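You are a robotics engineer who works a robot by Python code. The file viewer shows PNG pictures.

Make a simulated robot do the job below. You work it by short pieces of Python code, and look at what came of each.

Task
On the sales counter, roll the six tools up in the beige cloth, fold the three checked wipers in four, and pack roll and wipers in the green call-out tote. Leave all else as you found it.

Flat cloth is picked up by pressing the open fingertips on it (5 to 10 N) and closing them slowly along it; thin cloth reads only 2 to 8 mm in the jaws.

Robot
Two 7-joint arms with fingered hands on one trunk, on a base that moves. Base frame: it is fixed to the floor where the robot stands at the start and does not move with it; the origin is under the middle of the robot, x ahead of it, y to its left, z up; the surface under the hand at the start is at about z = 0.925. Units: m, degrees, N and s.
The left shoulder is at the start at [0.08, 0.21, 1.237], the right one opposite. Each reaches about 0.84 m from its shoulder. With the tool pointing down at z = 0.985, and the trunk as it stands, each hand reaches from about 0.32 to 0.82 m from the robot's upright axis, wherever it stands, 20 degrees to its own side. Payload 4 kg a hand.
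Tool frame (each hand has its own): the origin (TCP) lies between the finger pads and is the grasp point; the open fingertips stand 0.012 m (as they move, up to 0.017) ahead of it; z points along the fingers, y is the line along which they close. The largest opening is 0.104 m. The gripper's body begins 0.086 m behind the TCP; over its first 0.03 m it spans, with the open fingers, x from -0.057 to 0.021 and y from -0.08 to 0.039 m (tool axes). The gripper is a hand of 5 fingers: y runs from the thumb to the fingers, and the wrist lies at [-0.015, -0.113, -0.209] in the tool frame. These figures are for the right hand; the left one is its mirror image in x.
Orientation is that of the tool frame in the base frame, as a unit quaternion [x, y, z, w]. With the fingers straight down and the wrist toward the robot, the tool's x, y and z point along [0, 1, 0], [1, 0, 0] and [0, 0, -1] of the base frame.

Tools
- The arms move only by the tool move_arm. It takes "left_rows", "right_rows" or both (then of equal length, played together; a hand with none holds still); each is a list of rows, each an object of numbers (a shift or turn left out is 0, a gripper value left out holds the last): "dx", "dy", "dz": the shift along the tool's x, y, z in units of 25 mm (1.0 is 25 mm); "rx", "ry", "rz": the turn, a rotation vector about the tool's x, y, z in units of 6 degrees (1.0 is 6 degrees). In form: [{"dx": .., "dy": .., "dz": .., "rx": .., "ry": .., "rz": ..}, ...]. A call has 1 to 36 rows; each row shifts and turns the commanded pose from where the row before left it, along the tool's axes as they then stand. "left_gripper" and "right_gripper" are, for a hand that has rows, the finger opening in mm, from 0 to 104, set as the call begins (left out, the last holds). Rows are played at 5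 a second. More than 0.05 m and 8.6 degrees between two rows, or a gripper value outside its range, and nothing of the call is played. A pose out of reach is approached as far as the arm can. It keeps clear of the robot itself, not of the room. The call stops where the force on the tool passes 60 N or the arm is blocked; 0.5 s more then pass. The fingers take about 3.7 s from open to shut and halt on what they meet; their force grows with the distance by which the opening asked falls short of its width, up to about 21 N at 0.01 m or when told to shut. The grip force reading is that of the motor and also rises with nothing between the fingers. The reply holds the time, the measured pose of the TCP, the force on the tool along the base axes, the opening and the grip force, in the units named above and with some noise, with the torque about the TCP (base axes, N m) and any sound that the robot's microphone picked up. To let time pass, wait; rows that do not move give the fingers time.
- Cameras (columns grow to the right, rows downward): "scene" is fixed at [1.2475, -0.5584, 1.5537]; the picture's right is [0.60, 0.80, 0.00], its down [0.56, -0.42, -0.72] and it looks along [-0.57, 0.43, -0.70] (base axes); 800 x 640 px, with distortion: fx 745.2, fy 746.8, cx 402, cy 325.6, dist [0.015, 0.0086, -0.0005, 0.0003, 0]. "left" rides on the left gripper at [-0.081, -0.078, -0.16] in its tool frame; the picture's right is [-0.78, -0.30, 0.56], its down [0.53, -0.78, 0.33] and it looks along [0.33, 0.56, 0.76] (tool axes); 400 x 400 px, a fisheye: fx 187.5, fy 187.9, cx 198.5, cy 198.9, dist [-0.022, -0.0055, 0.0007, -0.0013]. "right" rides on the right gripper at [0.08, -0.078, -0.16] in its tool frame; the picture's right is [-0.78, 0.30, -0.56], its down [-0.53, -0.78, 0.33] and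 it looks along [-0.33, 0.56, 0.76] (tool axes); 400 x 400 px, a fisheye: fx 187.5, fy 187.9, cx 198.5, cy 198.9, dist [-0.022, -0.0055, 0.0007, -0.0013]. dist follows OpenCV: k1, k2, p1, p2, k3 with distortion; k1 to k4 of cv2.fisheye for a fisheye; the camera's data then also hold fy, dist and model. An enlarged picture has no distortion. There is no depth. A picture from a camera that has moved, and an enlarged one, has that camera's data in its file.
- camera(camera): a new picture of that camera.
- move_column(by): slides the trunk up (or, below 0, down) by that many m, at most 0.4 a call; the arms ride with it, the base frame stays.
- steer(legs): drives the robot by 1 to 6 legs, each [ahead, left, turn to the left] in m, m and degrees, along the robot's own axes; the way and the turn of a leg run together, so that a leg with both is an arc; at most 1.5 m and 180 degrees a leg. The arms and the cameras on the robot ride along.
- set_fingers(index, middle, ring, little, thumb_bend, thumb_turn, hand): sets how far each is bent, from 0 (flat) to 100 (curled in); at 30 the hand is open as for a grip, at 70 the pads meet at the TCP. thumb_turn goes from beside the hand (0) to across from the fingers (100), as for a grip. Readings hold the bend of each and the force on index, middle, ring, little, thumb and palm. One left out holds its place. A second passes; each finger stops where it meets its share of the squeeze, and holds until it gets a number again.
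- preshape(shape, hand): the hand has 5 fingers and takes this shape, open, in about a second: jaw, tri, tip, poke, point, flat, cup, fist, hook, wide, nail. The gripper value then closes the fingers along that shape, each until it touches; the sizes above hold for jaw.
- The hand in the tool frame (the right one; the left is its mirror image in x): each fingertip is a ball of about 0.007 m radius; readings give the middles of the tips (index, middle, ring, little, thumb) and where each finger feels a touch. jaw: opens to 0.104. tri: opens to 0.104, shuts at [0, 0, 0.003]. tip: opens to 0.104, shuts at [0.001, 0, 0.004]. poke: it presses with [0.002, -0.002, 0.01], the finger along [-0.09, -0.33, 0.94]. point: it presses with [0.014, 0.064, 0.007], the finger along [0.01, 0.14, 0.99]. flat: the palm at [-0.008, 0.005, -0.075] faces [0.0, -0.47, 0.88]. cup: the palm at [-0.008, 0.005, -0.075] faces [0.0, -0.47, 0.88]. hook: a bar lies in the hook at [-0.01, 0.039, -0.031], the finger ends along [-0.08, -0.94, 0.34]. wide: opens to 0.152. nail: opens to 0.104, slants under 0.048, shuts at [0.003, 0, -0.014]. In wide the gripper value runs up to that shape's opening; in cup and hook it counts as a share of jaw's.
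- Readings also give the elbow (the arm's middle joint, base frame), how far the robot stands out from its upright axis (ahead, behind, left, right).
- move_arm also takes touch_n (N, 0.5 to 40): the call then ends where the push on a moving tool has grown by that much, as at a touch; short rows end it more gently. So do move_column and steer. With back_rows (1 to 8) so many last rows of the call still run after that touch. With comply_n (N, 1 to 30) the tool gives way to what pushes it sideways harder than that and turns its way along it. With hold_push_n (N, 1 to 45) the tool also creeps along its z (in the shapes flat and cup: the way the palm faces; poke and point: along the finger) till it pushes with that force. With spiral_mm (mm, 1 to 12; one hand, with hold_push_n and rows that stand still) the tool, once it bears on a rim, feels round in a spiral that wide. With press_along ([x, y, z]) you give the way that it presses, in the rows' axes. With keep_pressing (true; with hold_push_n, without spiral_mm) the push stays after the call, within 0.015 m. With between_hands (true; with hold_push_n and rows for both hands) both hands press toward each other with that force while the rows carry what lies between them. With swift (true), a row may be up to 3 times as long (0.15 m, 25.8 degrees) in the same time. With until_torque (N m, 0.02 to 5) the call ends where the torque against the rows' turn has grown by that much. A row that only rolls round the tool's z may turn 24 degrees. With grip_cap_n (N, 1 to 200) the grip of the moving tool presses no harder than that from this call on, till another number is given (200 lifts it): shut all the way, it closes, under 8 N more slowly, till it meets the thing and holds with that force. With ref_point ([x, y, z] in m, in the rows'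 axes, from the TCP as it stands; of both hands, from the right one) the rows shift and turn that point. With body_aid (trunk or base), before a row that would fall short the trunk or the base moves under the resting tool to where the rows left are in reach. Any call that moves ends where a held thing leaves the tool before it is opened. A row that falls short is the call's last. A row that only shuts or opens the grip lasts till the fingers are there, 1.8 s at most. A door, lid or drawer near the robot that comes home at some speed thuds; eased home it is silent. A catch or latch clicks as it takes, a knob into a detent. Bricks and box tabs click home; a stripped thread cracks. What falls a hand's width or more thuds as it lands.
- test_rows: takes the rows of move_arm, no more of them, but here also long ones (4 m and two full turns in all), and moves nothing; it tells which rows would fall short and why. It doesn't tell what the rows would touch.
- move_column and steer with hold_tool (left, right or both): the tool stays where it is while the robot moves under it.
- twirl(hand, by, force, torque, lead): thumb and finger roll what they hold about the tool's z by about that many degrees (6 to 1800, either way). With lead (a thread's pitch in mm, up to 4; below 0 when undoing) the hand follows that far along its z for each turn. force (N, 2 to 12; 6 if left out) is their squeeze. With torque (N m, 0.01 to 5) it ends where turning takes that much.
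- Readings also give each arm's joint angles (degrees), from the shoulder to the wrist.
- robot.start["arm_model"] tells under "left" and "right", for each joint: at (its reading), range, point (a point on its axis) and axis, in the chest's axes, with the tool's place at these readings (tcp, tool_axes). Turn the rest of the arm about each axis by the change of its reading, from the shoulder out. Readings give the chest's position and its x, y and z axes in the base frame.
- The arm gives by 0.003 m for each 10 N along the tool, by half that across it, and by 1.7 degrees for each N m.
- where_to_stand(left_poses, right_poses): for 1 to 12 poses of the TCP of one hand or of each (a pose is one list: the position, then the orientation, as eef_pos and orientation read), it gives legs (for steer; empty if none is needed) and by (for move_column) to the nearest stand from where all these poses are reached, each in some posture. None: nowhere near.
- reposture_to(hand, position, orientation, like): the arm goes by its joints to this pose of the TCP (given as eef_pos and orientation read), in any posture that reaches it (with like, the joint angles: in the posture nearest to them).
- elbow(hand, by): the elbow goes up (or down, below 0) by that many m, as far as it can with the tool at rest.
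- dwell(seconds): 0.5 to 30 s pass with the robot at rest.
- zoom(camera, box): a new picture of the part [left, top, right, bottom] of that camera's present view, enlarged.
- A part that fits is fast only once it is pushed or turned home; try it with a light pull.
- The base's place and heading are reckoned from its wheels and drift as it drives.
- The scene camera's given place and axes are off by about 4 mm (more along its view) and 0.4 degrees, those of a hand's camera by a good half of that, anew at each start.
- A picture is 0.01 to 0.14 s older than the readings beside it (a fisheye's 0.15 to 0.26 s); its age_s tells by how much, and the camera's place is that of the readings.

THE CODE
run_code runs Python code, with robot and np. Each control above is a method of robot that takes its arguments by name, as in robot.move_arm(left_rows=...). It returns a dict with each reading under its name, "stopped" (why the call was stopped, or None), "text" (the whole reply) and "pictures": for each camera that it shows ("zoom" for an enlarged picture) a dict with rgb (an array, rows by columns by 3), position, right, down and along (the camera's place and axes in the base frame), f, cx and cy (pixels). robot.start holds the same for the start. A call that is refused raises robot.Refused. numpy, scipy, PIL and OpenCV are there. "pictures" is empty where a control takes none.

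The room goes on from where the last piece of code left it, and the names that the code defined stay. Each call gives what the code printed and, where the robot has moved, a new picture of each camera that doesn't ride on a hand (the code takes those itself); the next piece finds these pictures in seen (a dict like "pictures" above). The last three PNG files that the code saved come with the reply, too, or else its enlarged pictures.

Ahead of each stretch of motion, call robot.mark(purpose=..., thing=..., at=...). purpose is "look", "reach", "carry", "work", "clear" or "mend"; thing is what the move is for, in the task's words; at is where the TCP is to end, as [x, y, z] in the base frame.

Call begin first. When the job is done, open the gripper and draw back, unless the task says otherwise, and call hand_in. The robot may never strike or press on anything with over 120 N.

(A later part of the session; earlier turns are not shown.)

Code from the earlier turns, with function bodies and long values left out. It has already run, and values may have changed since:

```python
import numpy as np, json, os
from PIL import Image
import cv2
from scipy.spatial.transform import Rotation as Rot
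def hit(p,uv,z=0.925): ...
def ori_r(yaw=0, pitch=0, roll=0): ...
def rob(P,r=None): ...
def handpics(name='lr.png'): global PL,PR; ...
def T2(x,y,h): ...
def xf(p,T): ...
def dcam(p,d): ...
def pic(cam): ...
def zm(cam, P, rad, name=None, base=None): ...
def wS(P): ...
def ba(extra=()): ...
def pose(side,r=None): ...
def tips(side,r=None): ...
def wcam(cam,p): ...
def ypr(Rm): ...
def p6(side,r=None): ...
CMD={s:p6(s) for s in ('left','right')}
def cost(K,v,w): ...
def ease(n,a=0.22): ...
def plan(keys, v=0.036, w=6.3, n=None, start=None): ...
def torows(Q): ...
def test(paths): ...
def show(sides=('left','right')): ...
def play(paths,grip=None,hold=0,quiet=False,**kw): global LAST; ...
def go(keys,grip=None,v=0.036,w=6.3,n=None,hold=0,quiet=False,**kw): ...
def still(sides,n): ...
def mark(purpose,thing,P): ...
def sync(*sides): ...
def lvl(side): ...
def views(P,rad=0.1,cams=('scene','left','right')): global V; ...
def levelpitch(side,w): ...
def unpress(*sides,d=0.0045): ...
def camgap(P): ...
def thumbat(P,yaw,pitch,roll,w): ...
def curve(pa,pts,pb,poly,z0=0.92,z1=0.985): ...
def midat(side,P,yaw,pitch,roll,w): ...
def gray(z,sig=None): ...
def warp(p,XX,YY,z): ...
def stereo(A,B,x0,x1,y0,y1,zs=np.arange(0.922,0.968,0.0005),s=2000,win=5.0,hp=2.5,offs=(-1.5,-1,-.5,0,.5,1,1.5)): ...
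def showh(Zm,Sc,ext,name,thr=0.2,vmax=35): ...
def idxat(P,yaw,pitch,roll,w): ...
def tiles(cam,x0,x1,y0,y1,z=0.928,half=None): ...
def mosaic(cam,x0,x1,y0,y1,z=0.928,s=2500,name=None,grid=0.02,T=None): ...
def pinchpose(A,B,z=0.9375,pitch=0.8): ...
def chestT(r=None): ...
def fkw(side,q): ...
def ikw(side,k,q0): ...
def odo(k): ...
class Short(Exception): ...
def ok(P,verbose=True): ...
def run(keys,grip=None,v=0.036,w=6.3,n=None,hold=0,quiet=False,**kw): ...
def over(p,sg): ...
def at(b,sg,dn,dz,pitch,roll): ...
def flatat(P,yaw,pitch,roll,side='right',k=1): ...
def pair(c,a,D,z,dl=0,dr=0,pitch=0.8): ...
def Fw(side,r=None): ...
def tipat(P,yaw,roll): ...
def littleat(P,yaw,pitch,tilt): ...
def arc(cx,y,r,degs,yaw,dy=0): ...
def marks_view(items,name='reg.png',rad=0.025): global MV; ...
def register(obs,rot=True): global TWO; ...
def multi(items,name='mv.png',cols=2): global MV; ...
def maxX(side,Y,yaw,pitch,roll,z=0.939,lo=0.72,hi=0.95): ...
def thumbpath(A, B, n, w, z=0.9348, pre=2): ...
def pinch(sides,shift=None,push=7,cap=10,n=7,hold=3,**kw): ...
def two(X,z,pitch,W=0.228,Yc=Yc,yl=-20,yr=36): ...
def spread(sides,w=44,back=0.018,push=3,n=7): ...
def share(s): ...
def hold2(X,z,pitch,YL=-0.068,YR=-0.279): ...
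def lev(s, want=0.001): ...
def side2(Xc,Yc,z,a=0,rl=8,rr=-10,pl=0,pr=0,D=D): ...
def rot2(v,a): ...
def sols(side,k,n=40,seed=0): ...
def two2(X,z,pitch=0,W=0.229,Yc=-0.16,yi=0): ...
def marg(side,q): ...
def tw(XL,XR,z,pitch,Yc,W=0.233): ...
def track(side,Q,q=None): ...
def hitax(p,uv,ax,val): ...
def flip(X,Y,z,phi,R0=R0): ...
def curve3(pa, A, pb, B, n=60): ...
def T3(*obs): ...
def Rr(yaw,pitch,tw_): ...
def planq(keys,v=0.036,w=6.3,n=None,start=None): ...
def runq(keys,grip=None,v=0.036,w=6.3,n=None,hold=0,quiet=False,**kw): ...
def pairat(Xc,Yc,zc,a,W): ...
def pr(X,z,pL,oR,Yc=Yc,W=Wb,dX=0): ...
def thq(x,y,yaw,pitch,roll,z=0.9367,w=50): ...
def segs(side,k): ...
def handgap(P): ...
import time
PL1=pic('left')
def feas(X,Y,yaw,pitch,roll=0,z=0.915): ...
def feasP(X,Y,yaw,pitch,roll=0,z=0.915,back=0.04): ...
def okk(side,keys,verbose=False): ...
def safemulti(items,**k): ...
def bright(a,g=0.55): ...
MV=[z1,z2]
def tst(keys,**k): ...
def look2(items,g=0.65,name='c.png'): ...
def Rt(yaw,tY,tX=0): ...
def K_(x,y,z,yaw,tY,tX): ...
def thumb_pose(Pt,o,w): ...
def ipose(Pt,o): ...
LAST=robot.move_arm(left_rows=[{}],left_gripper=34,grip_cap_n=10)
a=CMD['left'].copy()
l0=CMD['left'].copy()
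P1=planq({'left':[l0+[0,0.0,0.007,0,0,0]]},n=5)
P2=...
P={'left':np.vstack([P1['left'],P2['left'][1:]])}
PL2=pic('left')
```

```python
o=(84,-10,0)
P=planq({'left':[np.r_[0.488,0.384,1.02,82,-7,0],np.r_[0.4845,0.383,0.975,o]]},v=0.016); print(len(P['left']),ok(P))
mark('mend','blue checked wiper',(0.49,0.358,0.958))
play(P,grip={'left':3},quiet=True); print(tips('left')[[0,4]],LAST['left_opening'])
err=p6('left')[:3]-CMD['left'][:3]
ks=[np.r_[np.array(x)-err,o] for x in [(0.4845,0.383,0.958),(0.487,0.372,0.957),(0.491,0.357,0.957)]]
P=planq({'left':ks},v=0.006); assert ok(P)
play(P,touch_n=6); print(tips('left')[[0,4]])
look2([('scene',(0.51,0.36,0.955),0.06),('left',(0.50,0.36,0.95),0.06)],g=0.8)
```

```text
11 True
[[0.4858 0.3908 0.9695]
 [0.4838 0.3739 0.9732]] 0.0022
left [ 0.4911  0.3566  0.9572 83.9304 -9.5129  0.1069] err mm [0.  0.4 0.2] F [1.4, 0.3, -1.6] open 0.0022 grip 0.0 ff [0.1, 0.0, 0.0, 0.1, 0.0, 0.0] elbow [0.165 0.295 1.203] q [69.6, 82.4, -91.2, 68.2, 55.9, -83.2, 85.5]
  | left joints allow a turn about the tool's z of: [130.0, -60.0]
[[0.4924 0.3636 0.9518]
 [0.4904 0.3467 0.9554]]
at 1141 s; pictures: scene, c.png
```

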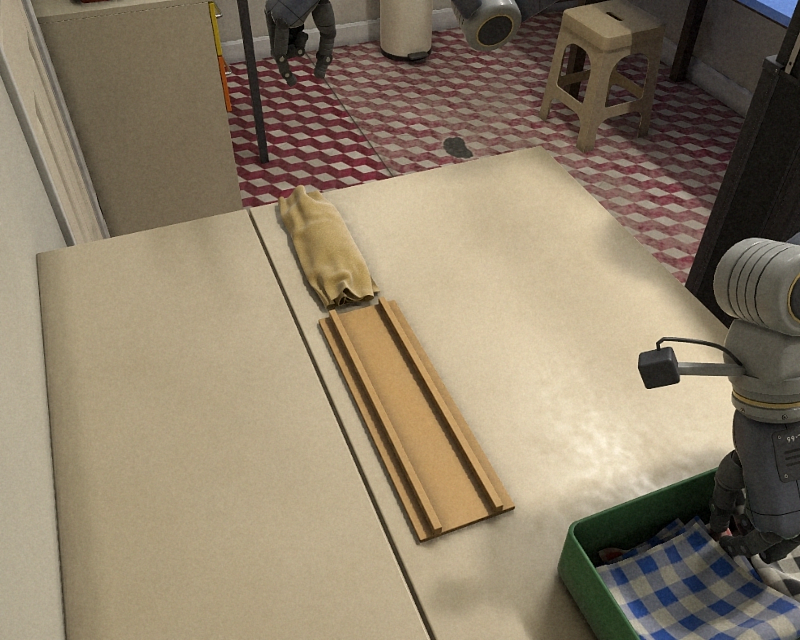

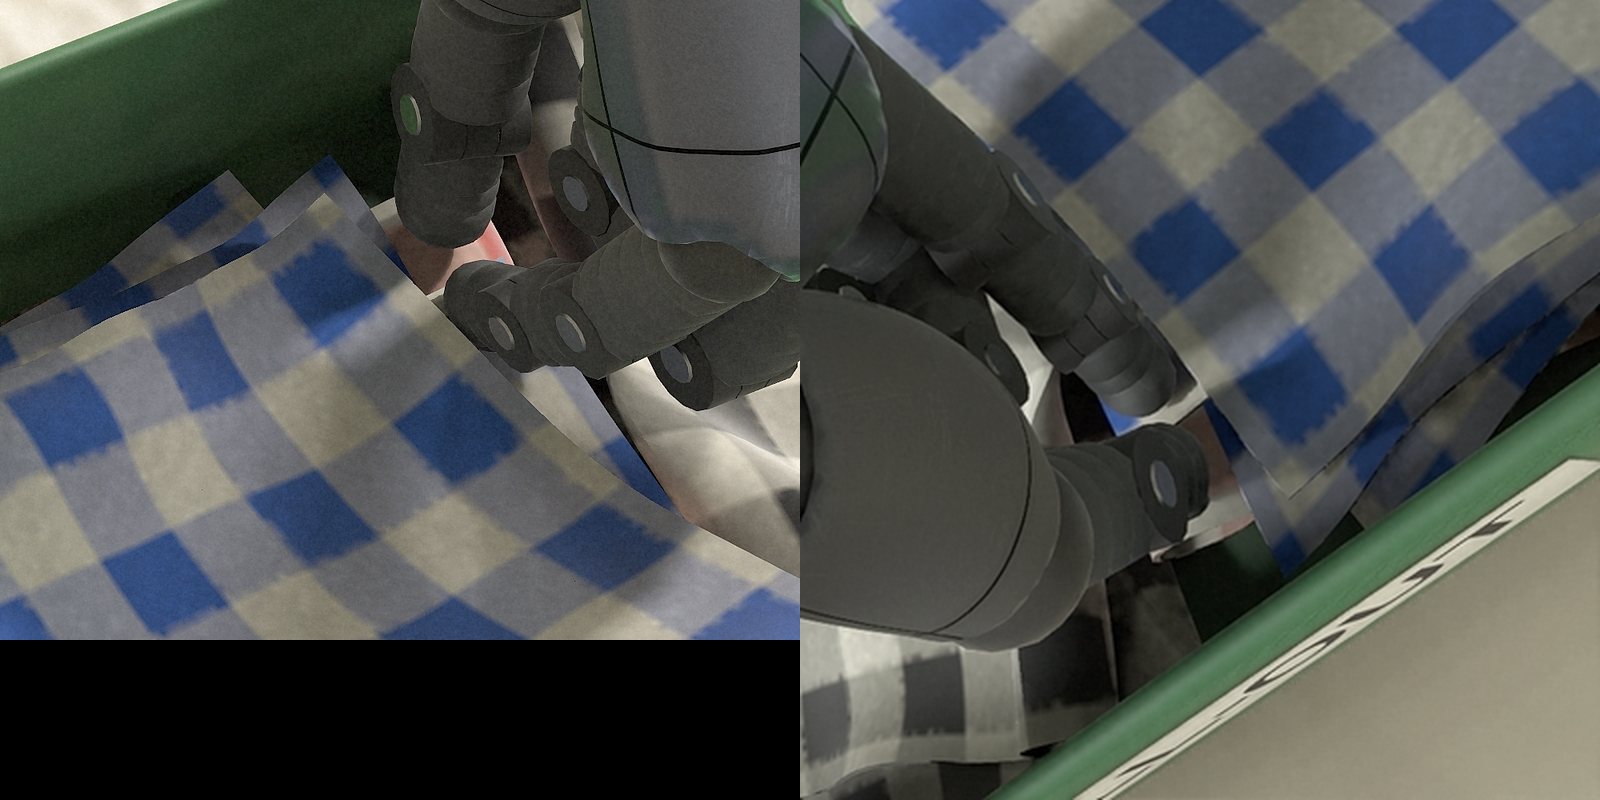

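```python
B0=np.array([0.003,-0.201])
def virt(k,base):
    # pose k (work frame) as seen from a base at (x,y,heading), put into the present stand
    x,y,h=base; Rz=Rot.from_euler('z',-h,degrees=True).as_matrix()
    p=Rz@np.array([k[0]-x,k[1]-y,0]); return np.r_[p[0]+B0[0],p[1]+B0[1],k[2],k[3]-h,k[4],k[5]]
def pairX(Y,z,pitch,Xc=0.4735,W=0.197,toe=6,yaw=90):
    u=np.array([np.cos(np.radians(yaw)),np.sin(np.radians(yaw))]); l=np.array([-u[1],u[0]])*W/2; c=np.array([Xc,Y])
    return np.r_[c+l,z,yaw-toe,pitch,0],np.r_[c-l,z,yaw+toe,pitch,0]
seq=[pairX(0.33,1.13,8),pairX(0.42,1.07,12),pairX(0.47,1.0,20),pairX(0.50,0.957,25)]
st={'left':np.array([0.66,-0.103,1.12,-6,5,0]),'right':np.array([0.66,-0.30,1.12,6,5,0])}
for base in [(-0.05,-0.05,45),(-0.05,-0.05,55),(-0.05,-0.05,65),(-0.05,-0.10,50),(-0.05,-0.10,60),(-0.03,-0.15,55),(-0.03,-0.2,60),(-0.08,-0.04,55)]:
    keys={'left':[(0.55,0.2,1.12,30,0,0),st['left']]+[virt(s[0],base) for s in seq],'right':[CMD['right'],st['right']]+[virt(s[1],base) for s in seq]}
    P=planq(keys); print(base,ok(P,False),np.round(keys['left'][-1],2),np.round(keys['right'][-1],2))
```

```text
(-0.05, -0.05, 45) False [ 0.69 -0.11  0.96 39.   25.    0.  ] [ 0.83 -0.25  0.96 51.   25.    0.  ]
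(-0.05, -0.05, 55) False [ 0.7  -0.23  0.96 29.   25.    0.  ] [ 0.81 -0.4   0.96 41.   25.    0.  ]
(-0.05, -0.05, 65) True [ 0.68 -0.35  0.96 19.   25.    0.  ] [ 0.76 -0.53  0.96 31.   25.    0.  ]
(-0.05, -0.1, 50) False [ 0.74 -0.14  0.96 34.   25.    0.  ] [ 0.86 -0.29  0.96 46.   25.    0.  ]
(-0.05, -0.1, 60) False [ 0.74 -0.27  0.96 24.   25.    0.  ] [ 0.83 -0.44  0.96 36.   25.    0.  ]
(-0.03, -0.15, 55) False [ 0.77 -0.16  0.96 29.   25.    0.  ] [ 0.88 -0.32  0.96 41.   25.    0.  ]
(-0.03, -0.2, 60) False [ 0.81 -0.2   0.96 24.   25.    0.  ] [ 0.91 -0.37  0.96 36.   25.    0.  ]
(-0.08, -0.04, 55) False [ 0.71 -0.26  0.96 29.   25.    0.  ] [ 0.82 -0.43  0.96 41.   25.    0.  ]
at 1141 s; pictures: scene
```

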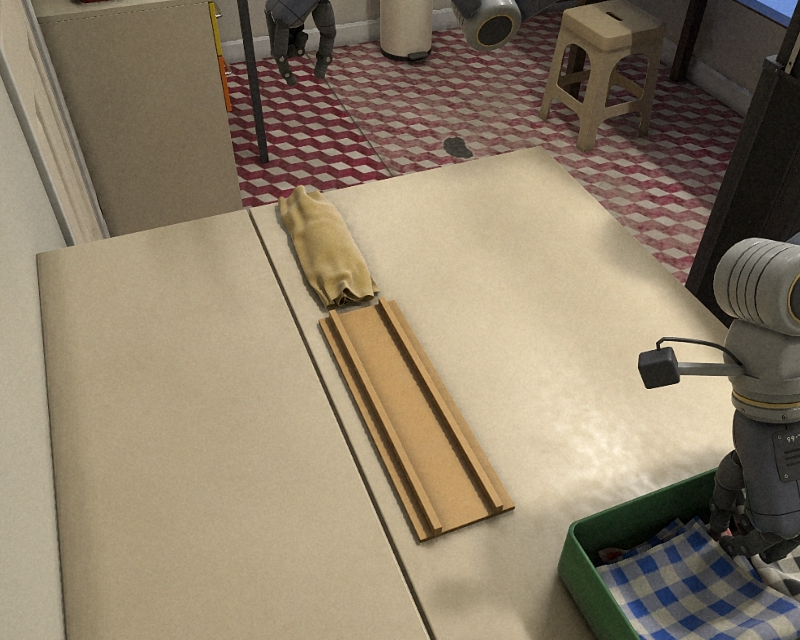

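```python
PR=pic('right'); PL3=pic('left')
Image.fromarray(bright(np.hstack([cv2.resize(PR['rgb'],(800,800),interpolation=cv2.INTER_CUBIC),cv2.resize(PL3['rgb'],(800,800),interpolation=cv2.INTER_CUBIC)]),0.7)).save('p.png')
a=bright(cv2.resize(PL1['rgb'][300:400,100:380],(1400,500),interpolation=cv2.INTER_CUBIC),0.6); b=bright(cv2.resize(PL2['rgb'][280:400,80:260],(900,600),interpolation=cv2.INTER_CUBIC),0.6)
c_=np.zeros((1100,1400,3),np.uint8); c_[:500]=a; c_[500:,:900]=b; Image.fromarray(c_).save('q.png')
print(robot.start['text'][:1500] if 'text' in robot.start else robot.start.keys())
```

```text
time_s: 0.0
left_eef_pos: [0.5366, 0.0643, 1.0671]
left_orientation: [0.707, 0.707, 0.0, 0.0]
left_contact_force: [0.0, 0.0, 0.0]
left_moment: [0.0, 0.0, 0.0]
left_opening: 0.1036
left_gripper_force: 0.1
left_shape: jaw
left_bend: [30.0, 30.0, 30.0, 30.0, 30.0, 97.0]
left_finger forces: [0.0, 0.1, 0.0, 0.0, 0.0, 0.1]
left_fingertips: [[-0.0059, 0.0586, 0.0032], [0.0106, 0.0599, 0.0043], [0.0281, 0.0608, -0.0006], [0.0431, 0.0563, -0.0187], [0.0003, -0.0587, 0.0024]]
left_joint angles: [-50.2, 56.4, 40.5, 97.3, -40.6, -98.0, -10.1]
left_elbow: [0.225, 0.016, 1.058]
right_eef_pos: [0.3861, -0.3552, 1.0362]
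right_orientation: [0.706, 0.708, -0.001, -0.001]
right_contact_force: [0.0, 0.0, 0.0]
right_moment: [0.0, 0.0, 0.0]
right_opening: 0.1036
right_gripper_force: 0.1
right_shape: jaw
right_bend: [30.0, 30.0, 30.0, 30.0, 30.0, 97.0]
right_finger forces: [0.0, 0.0, 0.1, 0.1, 0.0, 0.0]
right_fingertips: [[0.0055, 0.0578, 0.003], [-0.0105, 0.0591, 0.0035], [-0.028, 0.0595, 0.0006], [-0.0437, 0.0572, -0.0188], [0.0007, -0.0585, 0.0019]]
right_joint angles: [60.6, 32.8, -23.7, 123.6, 37.7, -115.2, -8.5]
right_elbow: [0.145, -0.342, 0.975]
trunk travel left (down, up): [-0.612, 0.228]
robot x, y, heading: [0.0006, 0.0, -0.2]
stands out: [0.61, 0.27, 0.3, 0.42]
chest position: [0.0027, -0.0015, 1.237]
chest axes: [[1.0, 0.0, -0.0022], [0.0, 1.0, 0.0012], [0.0022, -0.0012, 1.0]]
at 1141 s; pictures: p.png, q.png
```

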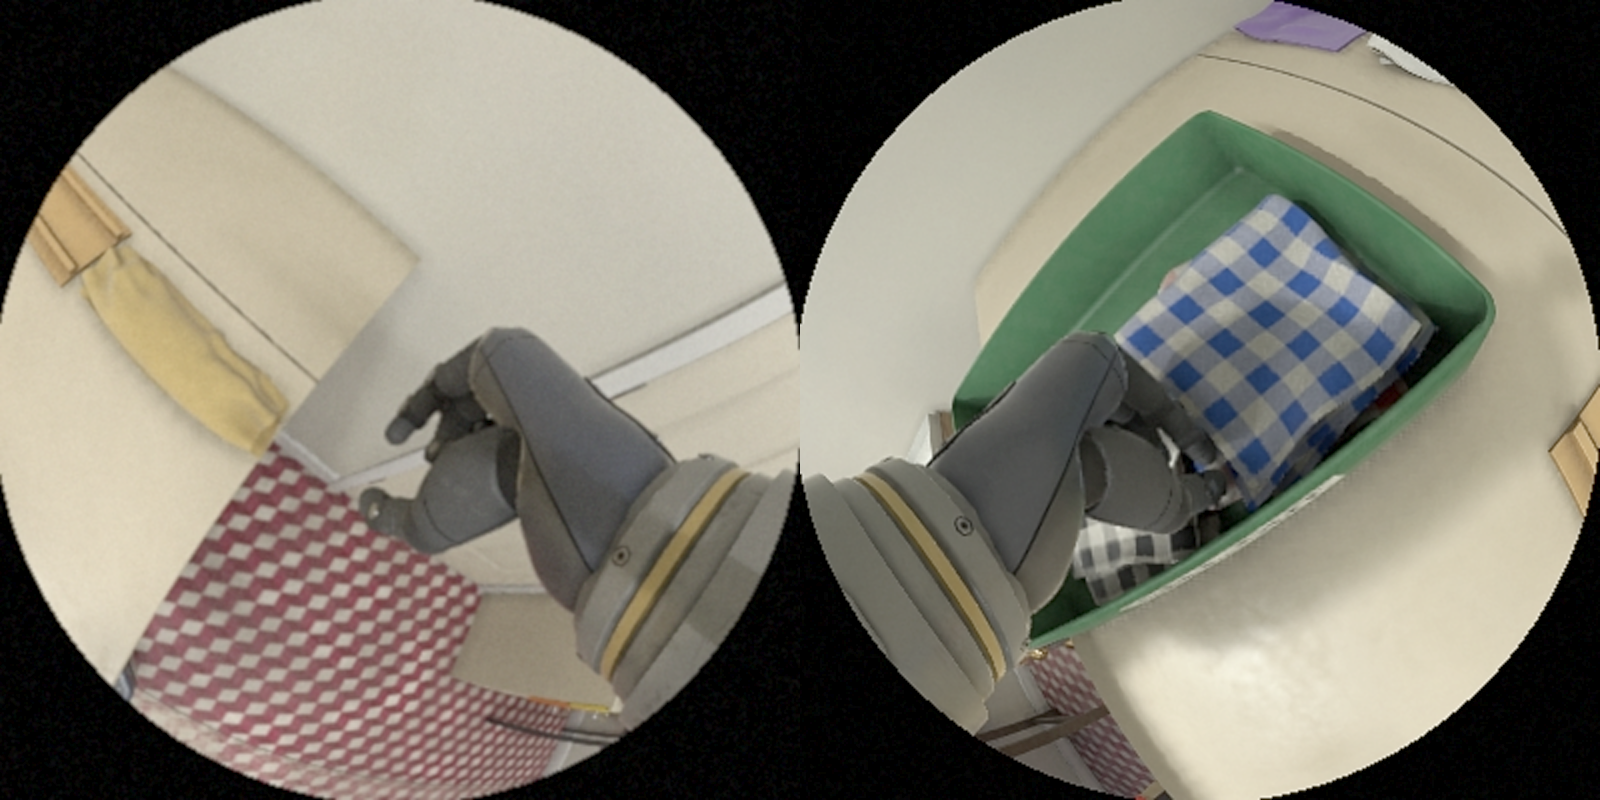

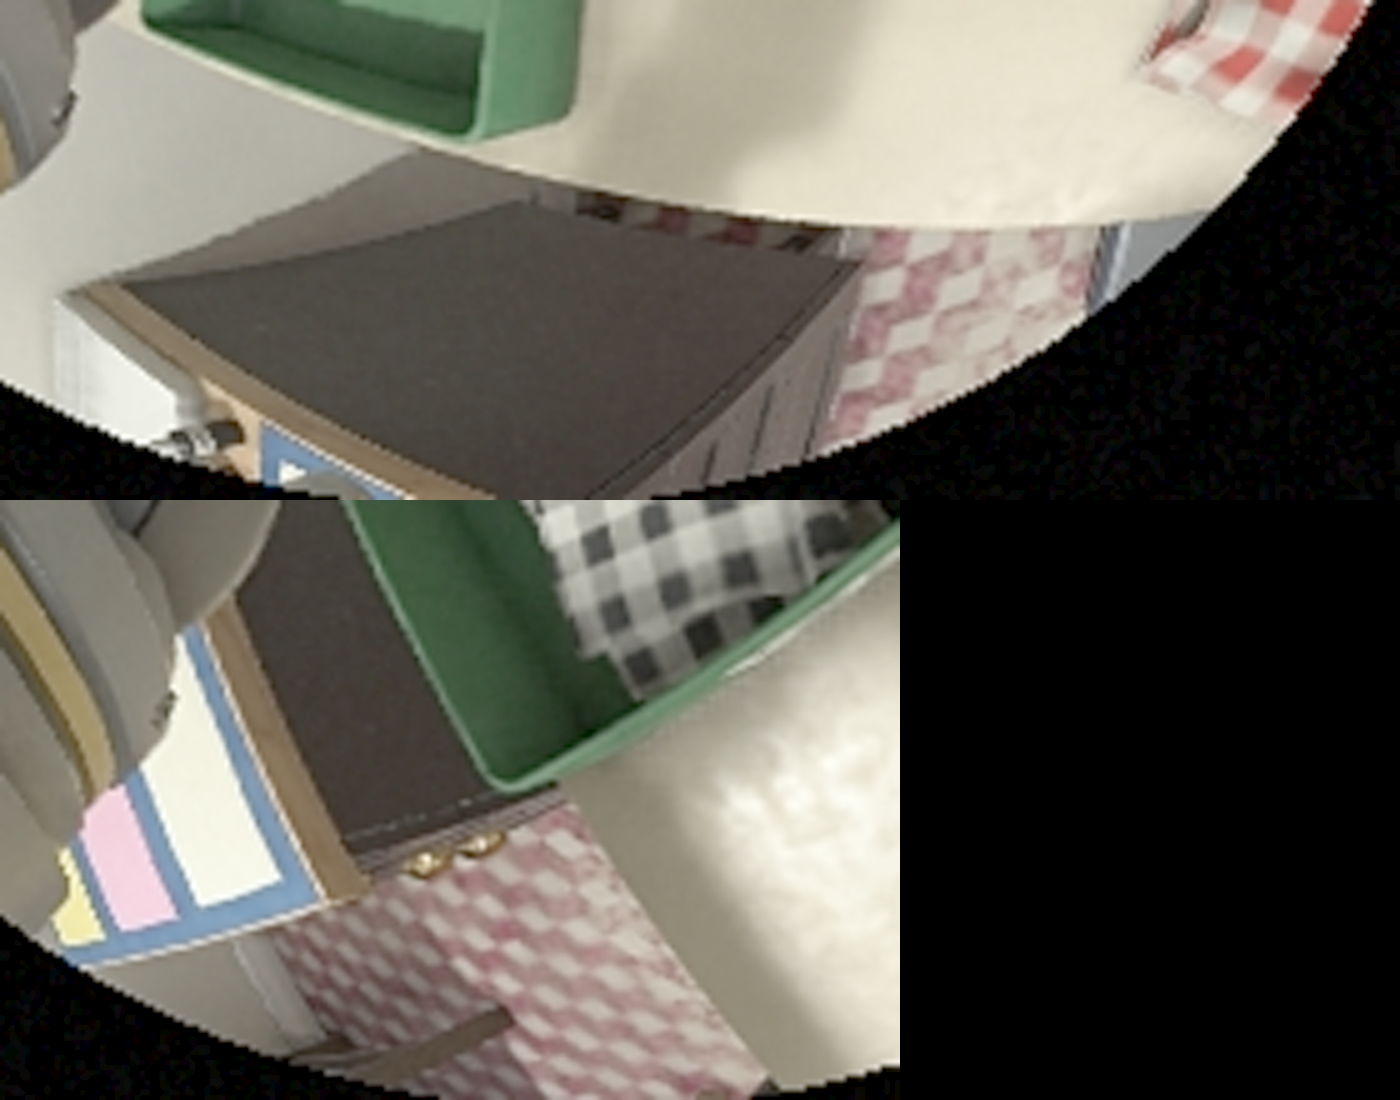

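```python
def q1(u,v): return (100+u/5-0.4,300+v/5-0.4)
def q2(u,v): return (80+u/5-0.4,280+(v-500)/5-0.4)
for z in (0,0.08,0.15): print(z,'front bottom',np.round(hit(PL1,q1(862,262),z),3),'back bottom',np.round(hit(PL1,q1(520,200),z),3),'skirting',np.round(hit(PL1,q1(545,195),z),3))
for X in (0.05,0.1,0.15,0.2):
    print(X,'top front corner',np.round(hitax(PL2,q2(335,900),0,X),3),'top edge PL2',np.round(hitax(PL2,q2(205,620),0,X),3),'top edge PL1',np.round(hitax(PL1,q1(420,490),0,X),3),'top back',np.round(hitax(PL1,q1(85,290),0,X),3),'front edge PL1',np.round(hitax(PL1,q1(640,490),0,X),3),np.round(hitax(PL1,q1(862,262),0,X),3),'PL2',np.round(hitax(PL2,q2(550,800),0,X),3))
print('base',[np.round(hit(PL1,q1(*uv),z),3).tolist() for uv in [(1100,228),(1088,310)] for z in (0.1,0.3)])
```

```text
0 front bottom [-0.097  0.371  0.   ] back bottom [-0.096  0.927  0.   ] skirting [-0.074  0.883  0.   ]
0.08 front bottom [-0.066  0.354  0.08 ] back bottom [-0.064  0.876  0.08 ] skirting [-0.044  0.834  0.08 ]
0.15 front bottom [-0.038  0.34   0.15 ] back bottom [-0.037  0.832  0.15 ] skirting [-0.018  0.792  0.15 ]
0.05 top front corner [0.05  0.311 0.9  ] top edge PL2 [0.05  0.519 0.904] top edge PL1 [0.05  0.377 0.916] top back [0.05  0.683 0.928] front edge PL1 [0.05  0.287 0.839] [0.05  0.294 0.374] PL2 [0.05  0.331 0.671]
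0.1 top front corner [0.1   0.309 0.936] top edge PL2 [0.1   0.496 0.939] top edge PL1 [0.1   0.339 0.967] top back [0.1   0.603 0.978] front edge PL1 [0.1   0.262 0.901] [0.1   0.268 0.5  ] PL2 [0.1   0.327 0.729]
0.15 top front corner [0.15  0.307 0.971] top edge PL2 [0.15  0.473 0.974] top edge PL1 [0.15  0.302 1.019] top back [0.15  0.523 1.027] front edge PL1 [0.15  0.237 0.963] [0.15  0.242 0.627] PL2 [0.15  0.322 0.787]
0.2 top front corner [0.2   0.304 1.006] top edge PL2 [0.2   0.451 1.009] top edge PL1 [0.2   0.264 1.07 ] top back [0.2   0.442 1.077] front edge PL1 [0.2   0.212 1.025] [0.2   0.216 0.753] PL2 [0.2   0.318 0.845]
base [[-0.007, 0.052, 0.1], [0.063, 0.062, 0.3], [-0.128, 0.041, 0.1], [-0.037, 0.052, 0.3]]
at 1141 s; pictures: none, as the robot has not moved
```

```python
st={'left':np.array([0.62,-0.15,1.12,6,8,0]),'right':np.array([0.66,-0.343,1.12,18,8,0])}
def tb(base,pit=25,v=False,z=0.957):
    seq=[pairX(0.36,1.11,pit*0.5),pairX(0.43,1.06,pit*0.7),pairX(0.47,1.0,pit*0.9),pairX(0.50,z,pit)]
    keys={'left':[(0.55,0.2,1.12,30,0,0),st['left']]+[virt(s[0],base) for s in seq],'right':[CMD['right'],st['right']]+[virt(s[1],base) for s in seq]}
    return ok(planq(keys),v)
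for xy in [(-0.035,-0.03),(-0.05,-0.05),(-0.035,-0.06)]:
    print(xy,[(h,int(tb(xy+(h,))),int(tb(xy+(h,),32))) for h in (50,55,60,65,70,80)])
tb((-0.035,-0.03,55),25,True)
```

```text
(-0.035, -0.03) [(50, 0, 0), (55, 1, 1), (60, 1, 1), (65, 1, 1), (70, 1, 1), (80, 0, 0)]
(-0.05, -0.05) [(50, 0, 0), (55, 0, 0), (60, 0, 0), (65, 1, 1), (70, 0, 0), (80, 0, 0)]
(-0.035, -0.06) [(50, 0, 0), (55, 0, 0), (60, 1, 1), (65, 1, 1), (70, 0, 0), (80, 0, 0)]
at 1141 s; pictures: scene
```

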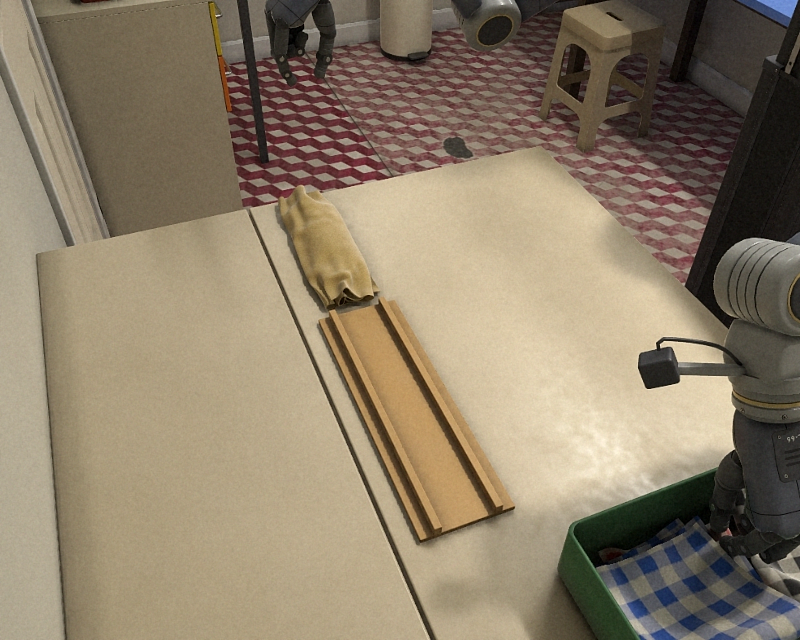

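```python
import time
show()
Image.fromarray(pic('scene')['rgb']).save('a.png')
look2([('scene',(0.70,-0.2,0.94),0.16),('right',(0.70,-0.2,0.94),0.16),('scene',(0.47,0.43,0.96),0.18),('left',(0.48,0.45,0.95),0.15)])
```

```text
left [ 0.4911  0.3566  0.9572 83.9304 -9.5129  0.1069] err mm [0.  0.4 0.2] F [1.4, 0.3, -1.6] open 0.0022 grip 0.0 ff [0.1, 0.0, 0.0, 0.1, 0.0, 0.0] elbow [0.165 0.295 1.203] q [69.6, 82.4, -91.2, 68.2, 55.9, -83.2, 85.5]
right [ 0.6586 -0.3795  1.089   9.4204  0.0969  0.3491] err mm [-1.4  0.5 -1. ] F [0.3, 1.6, 1.2] open 0.029 grip 0.0 ff [0.0, 0.1, 0.0, 0.1, 0.0, 0.0] elbow [ 0.333 -0.478  1.096] q [13.1, 64.6, -22.4, 69.4, 23.9, -92.0, 4.0]
  | left joints allow a turn about the tool's z of: [130.0, -60.0]
scene does not see (0.47, 0.43, 0.96)
at 1141 s; pictures: a.png, c.png
```

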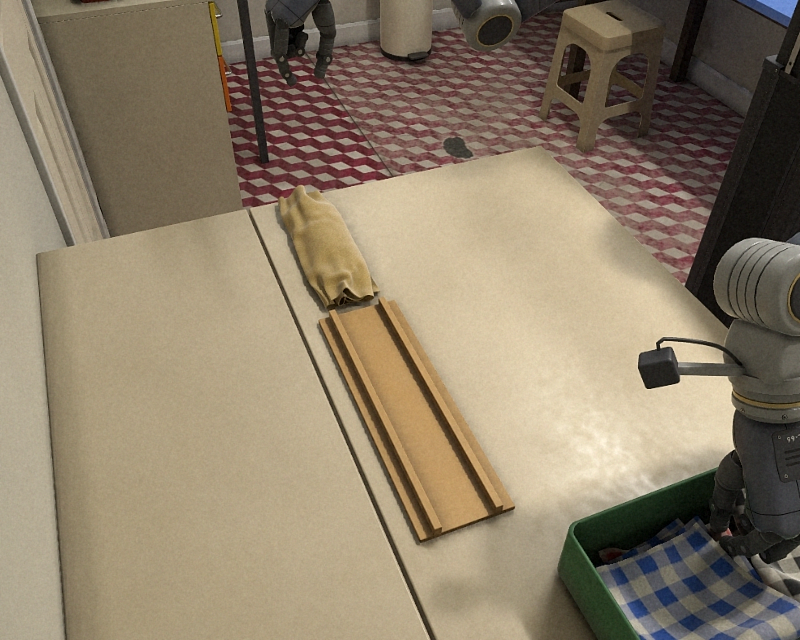

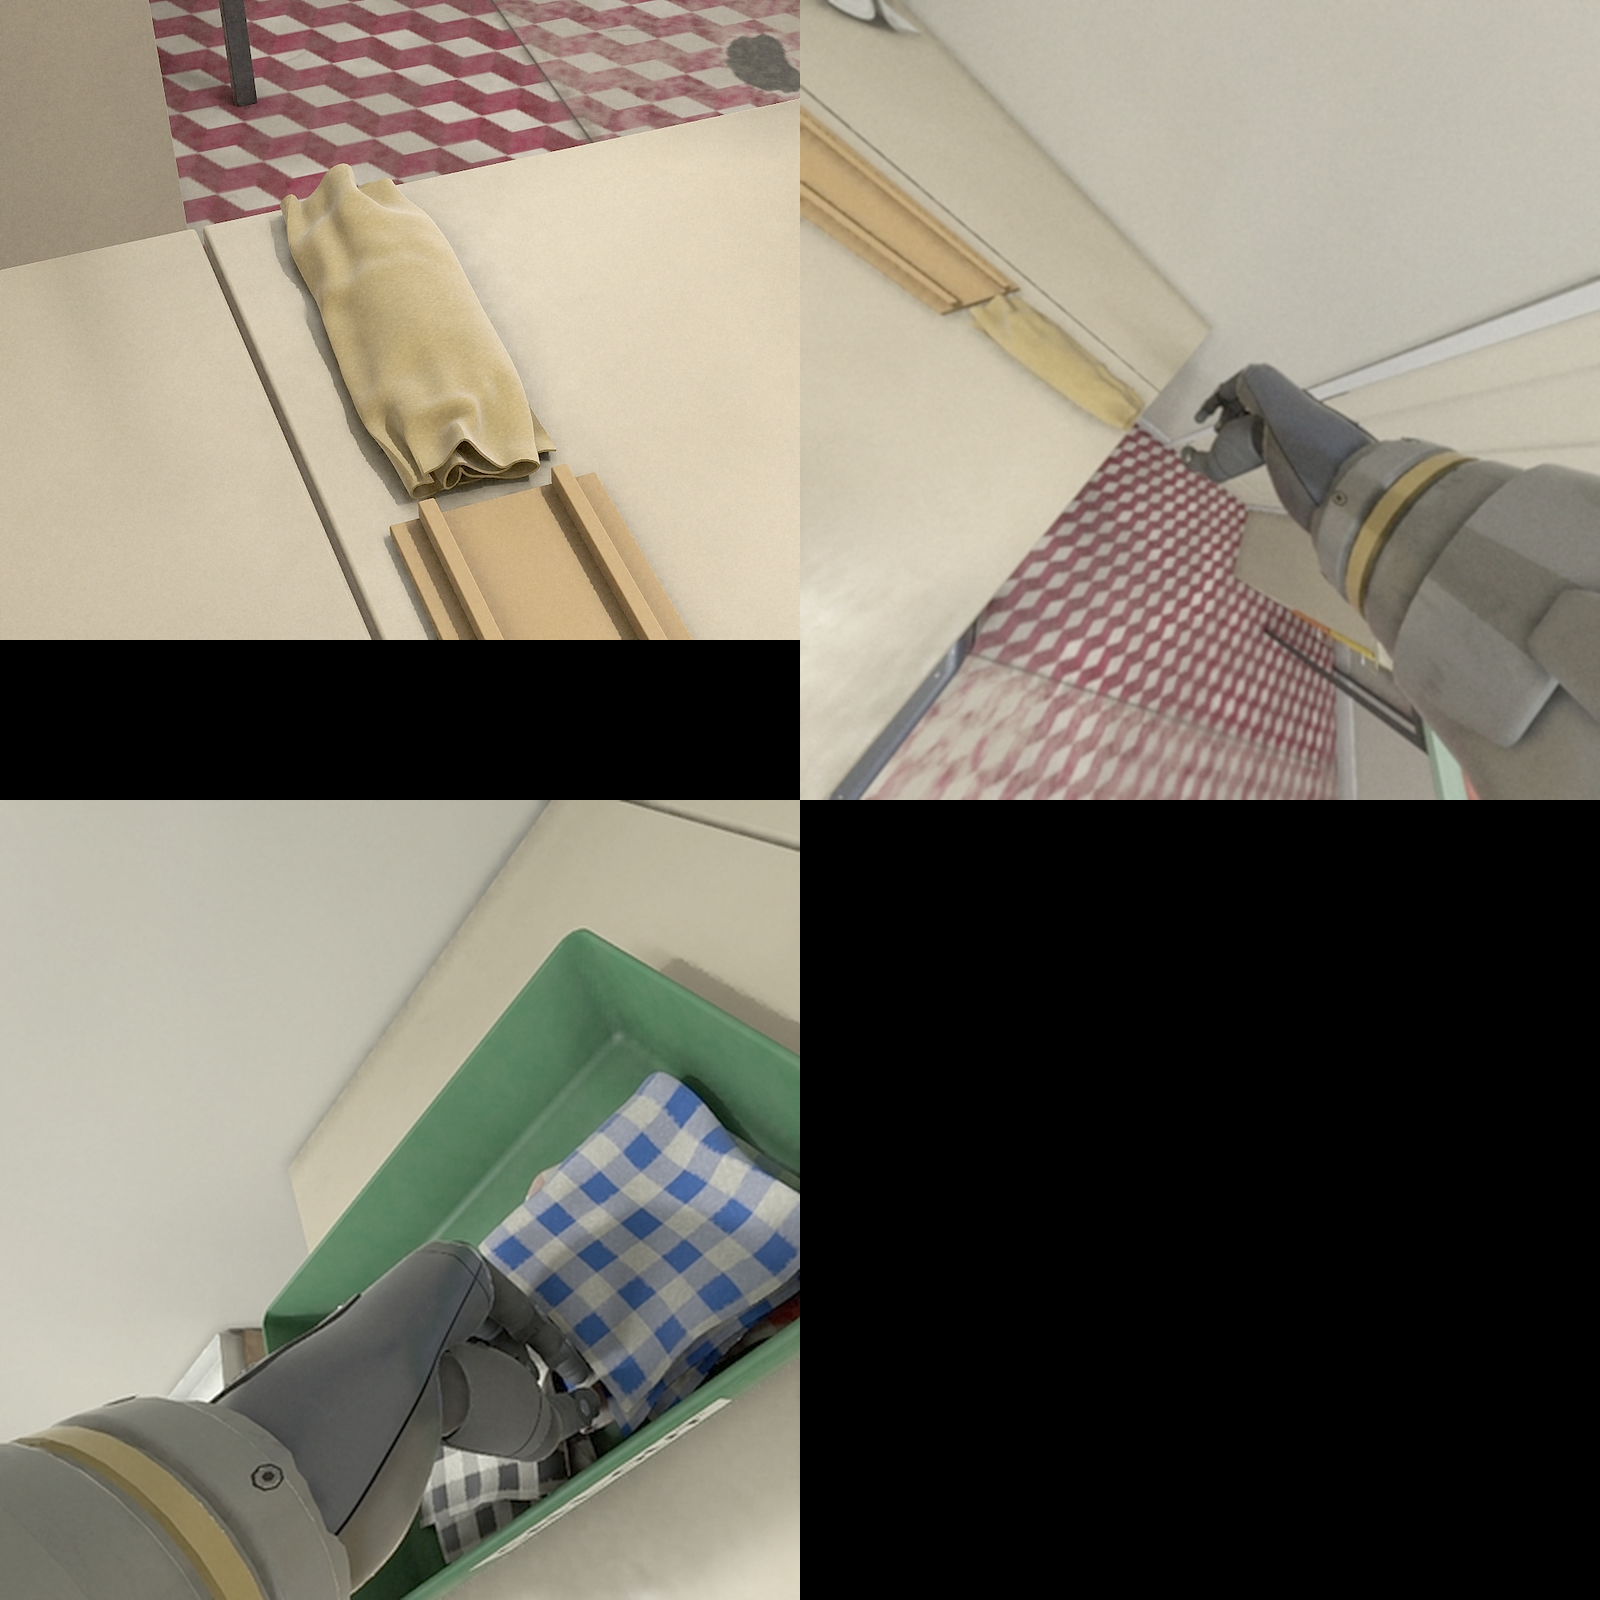

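```python
k=(0.50,0.352,1.05,76,-7,0)
mark('clear','blue checked wiper',k)
runq({'left':[(0.491,0.357,0.985,84,-10,0),k]},grip={'left':14},v=0.022)
look2([('scene',(0.56,0.38,0.96),0.12),('left',(0.48,0.42,0.95),0.16),('scene',(0.70,-0.105,0.94),0.05),('scene',(0.70,-0.30,0.94),0.05)])
```

```text
left [ 0.5001  0.3525  1.0502 76.2095 -7.0425  0.0183] err mm [0.1 0.5 0.2] F [-1.2, 0.9, -0.9] open 0.0132 grip 0.1 ff [0.1, 0.0, 0.0, 0.1, 0.0, 0.1] elbow [0.163 0.298 1.248] q [70.2, 91.7, -85.4, 71.6, 60.8, -88.1, 77.0]
  | left joints allow a turn about the tool's z of: [130.0, -70.0]
at 1143 s; pictures: scene, c.png
```

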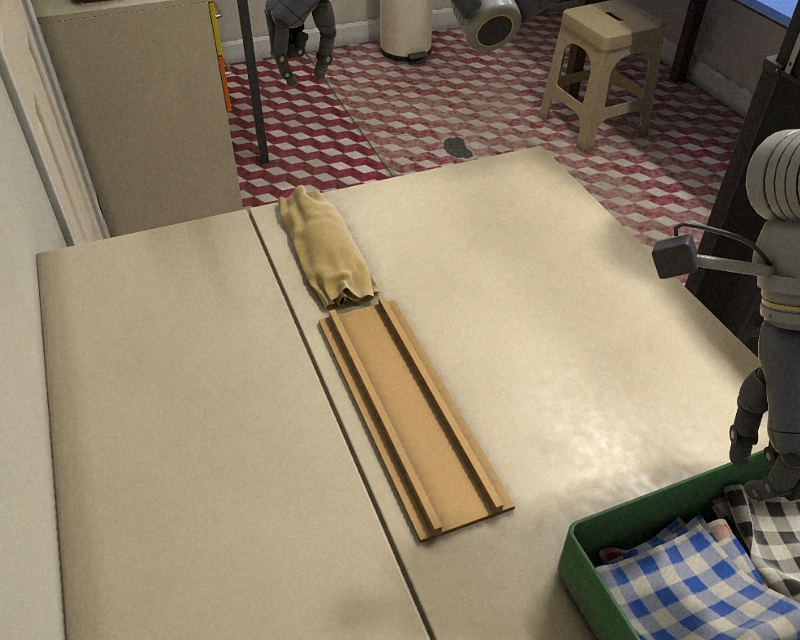

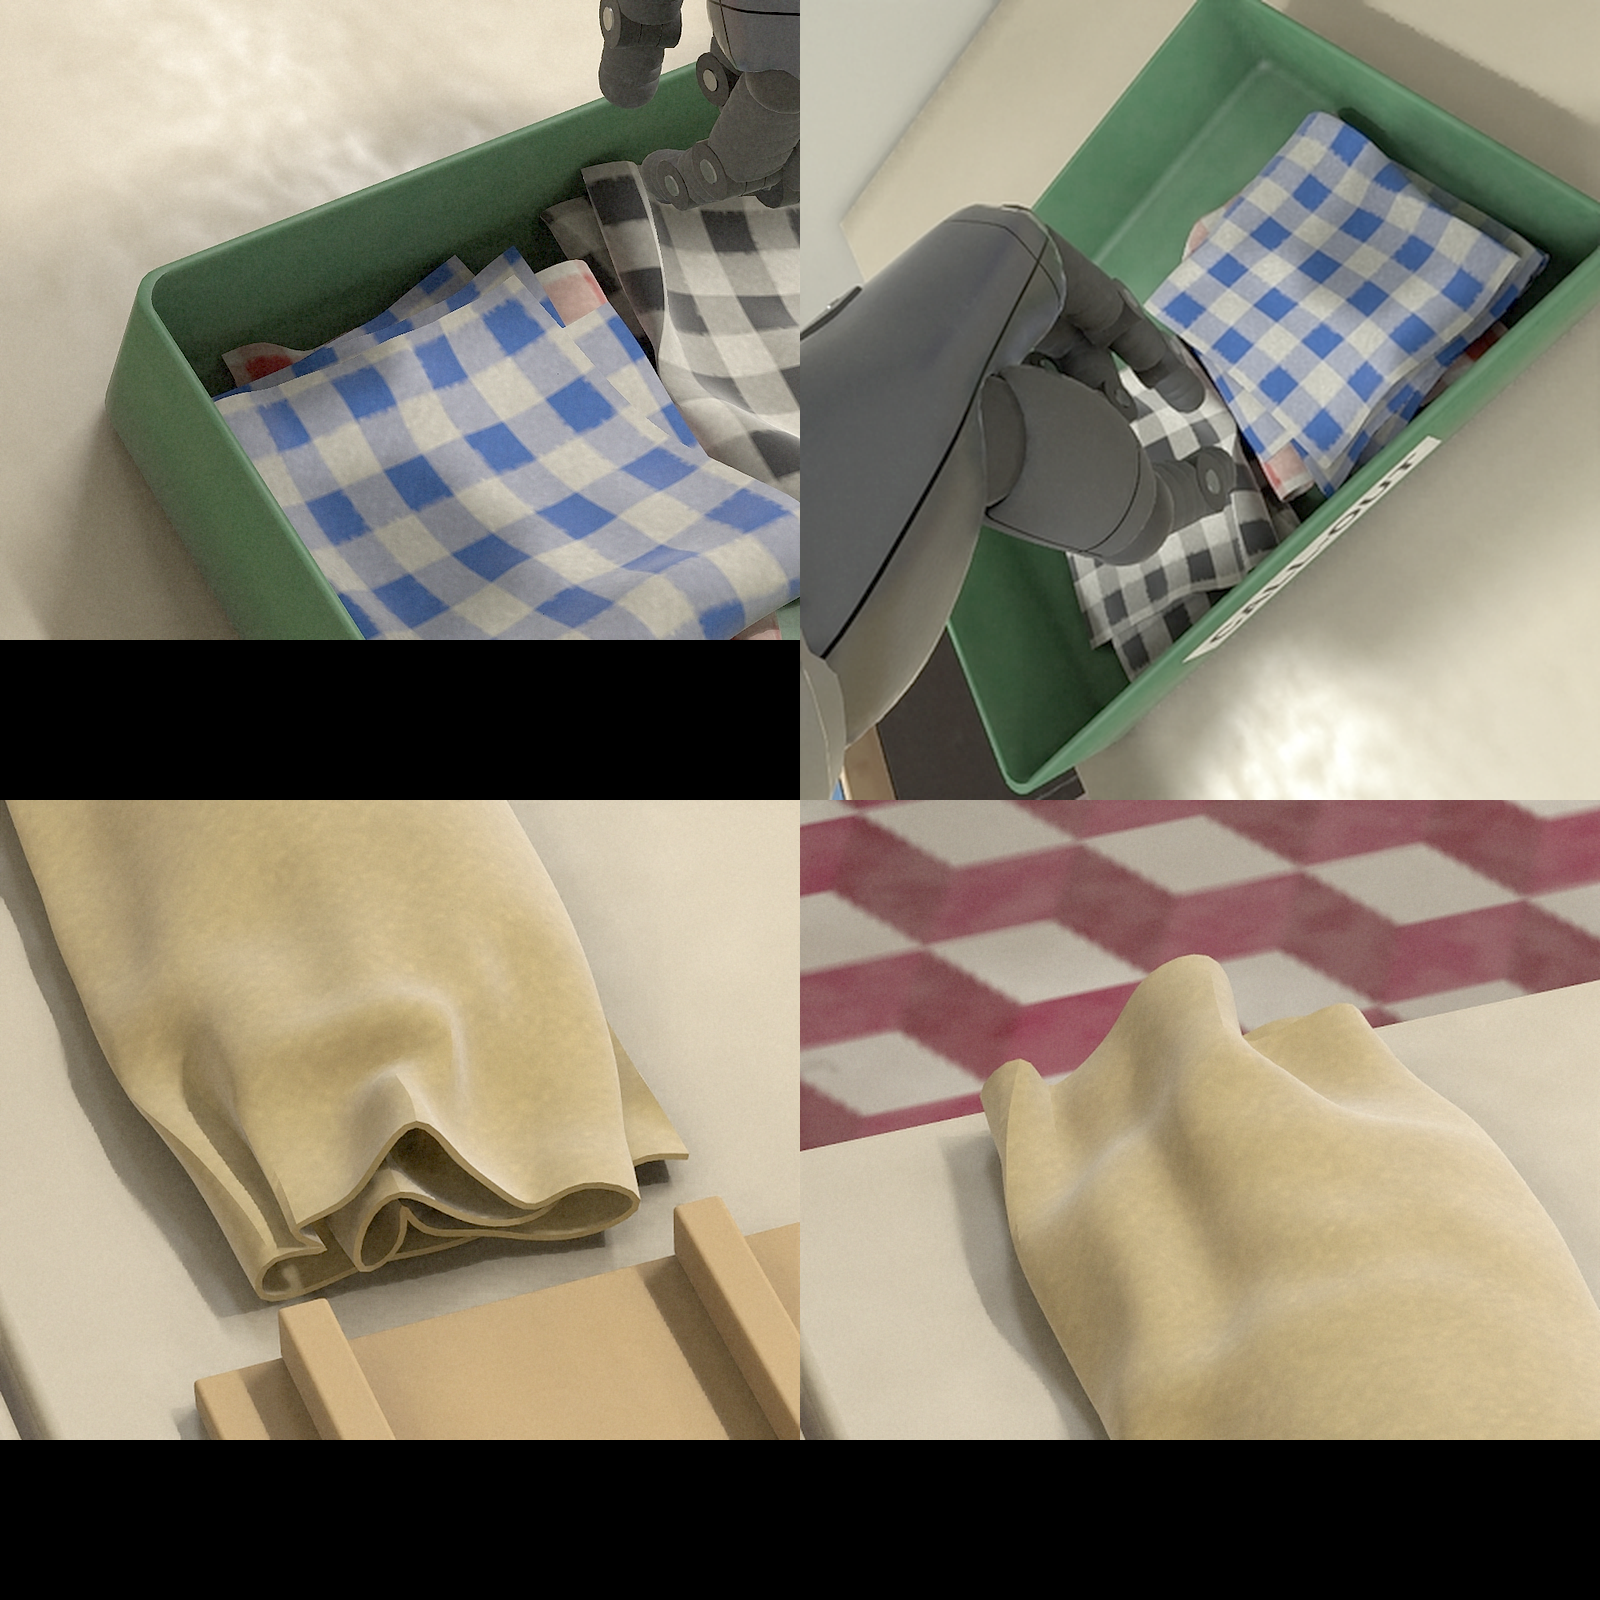

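```python
for n_,uv,z in [('L ridge',(415,325),0.953),('L far',(270,490),0.934),('L near',(637,400),0.94),('tail',(688,357),0.93),('tool end bump',(400,210),0.953),('rack rail far',(305,505),0.941),('rack rail near',(700,400),0.941)]:
    print(n_,np.round(hit(MV[2],uv,z),4))
for n_,uv,z in [('R ridge',(400,155),0.955),('R far',(215,262),0.945),('R near',(550,205),0.937),('dent far',(255,290),0.938),('dent near',(520,300),0.938)]:
    print(n_,np.round(hit(MV[3],uv,z),4))
print(LAST['left_fingertips'],LAST['right_fingertips'])
print(B0, st)
L0=(0.703,-0.105,0.985,0,0,0); R0=(0.703,-0.301,0.985,0,0,0)
keys={'left':[(0.58,0.15,1.08,40,-2,0),(0.69,-0.08,1.03,4,0,0),L0],'right':[(0.665,-0.372,1.08,9,0,0),(0.695,-0.32,1.03,2,0,0),R0]}
P=planq(keys); print(len(P['left']),ok(P),camgap(P),handgap(P))
```

```text
L ridge [ 0.7023 -0.0882  0.953 ]
L far [ 0.7291 -0.0806  0.934 ]
L near [ 0.6718 -0.0736  0.94  ]
tail [ 0.6572 -0.091   0.93  ]
tool end bump [ 0.696 -0.115  0.953]
rack rail far [ 0.727  -0.0681  0.941 ]
rack rail near [ 0.6631 -0.0691  0.941 ]
R ridge [ 0.6926 -0.3213  0.955 ]
R far [ 0.7243 -0.3177  0.945 ]
R near [ 0.6681 -0.3261  0.937 ]
dent far [ 0.7185 -0.3183  0.938 ]
dent near [ 0.6805 -0.3009  0.938 ]
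[[0.0009, 0.0144, 0.0047], [0.0089, -0.0037, -0.0478], [0.0253, -0.0075, -0.0544], [0.0367, -0.0081, -0.0615], [0.0005, -0.0151, 0.0034]] [[0.0, 0.0202, 0.0041], [-0.0087, -0.0036, -0.0475], [-0.0251, -0.007, -0.055], [-0.036, -0.0097, -0.0626], [0.0004, -0.0207, 0.0031]]
[ 0.003 -0.201] {'left': array([ 0.62, -0.15,  1.12,  6.  ,  8.  ,  0.  ]), 'right': array([ 0.66 , -0.343,  1.12 , 18.   ,  8.   ,  0.   ])}
20 True [0.592 0.582 0.562 0.533 0.496 0.457 0.42  0.385 0.35  0.316 0.279 0.241 0.203 0.166 0.131 0.099 0.073 0.054 0.041 0.035] [ 0.523  0.516  0.501  0.479  0.446  0.408  0.371  0.335  0.301  0.267  0.23   0.192  0.154  0.117  0.082  0.05   0.024  0.005 -0.008 -0.014]
at 1143 s; pictures: scene
```

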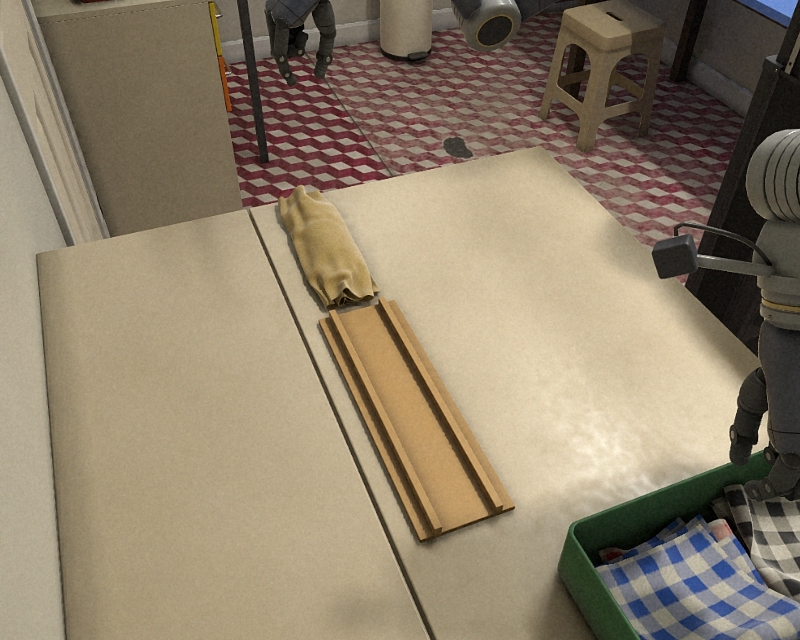

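```python
L0=(0.702,-0.103,0.99,-4,0,0); R0=(0.699,-0.303,0.99,4,0,0)
keys={'left':[(0.58,0.15,1.08,38,-2,0),(0.69,-0.08,1.035,0,0,0),L0],'right':[(0.668,-0.368,1.08,9,0,0),(0.694,-0.318,1.03,5,0,0),R0]}
P=planq(keys); print(len(P['left']),camgap(P).min(),handgap(P).min())
mark('reach','roll of tools',L0)
runq(keys,grip={'left':34,'right':34},hold=1)
look2([('left',(0.70,-0.10,0.95),0.06),('right',(0.70,-0.305,0.95),0.06),('scene',(0.70,-0.105,0.96),0.06),('scene',(0.70,-0.30,0.96),0.06)])
print(np.round(tips('left')[[0,4]],4),np.round(tips('right')[[0,4]],4))
```

```text
19 0.05 0.001
left [ 0.702  -0.1031  0.9895 -4.0734  0.1129  0.0192] err mm [ 0.  -0.1 -0.5] F [-1.3, -0.1, 0.1] open 0.0328 grip 0.0 ff [0.1, 0.1, 0.0, 0.0, 0.0, 0.0] elbow [0.358 0.117 1.207] q [17.4, 83.9, -87.5, 54.6, 60.5, -58.1, 40.1]
right [ 0.6988 -0.3033  0.9893  3.5592  0.0439  0.6955] err mm [-0.2 -0.3 -0.7] F [-0.6, 0.4, 0.8] open 0.0359 grip 0.1 ff [0.1, 0.1, 0.0, 0.0, 0.0, 0.1] elbow [ 0.329 -0.43   1.075] q [2.5, 60.2, -26.2, 55.7, 14.4, -75.4, 16.5]
  | left joints allow a turn about the tool's z of: [60.0, -70.0]
  | right joints allow a turn about the tool's z of: [70.0, -60.0]
[[ 0.7258 -0.1044  0.9858]
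 [ 0.6767 -0.1019  0.9858]] [[ 0.7234 -0.3016  0.985 ]
 [ 0.6741 -0.305   0.9861]]
at 1147 s; pictures: scene, c.png
```

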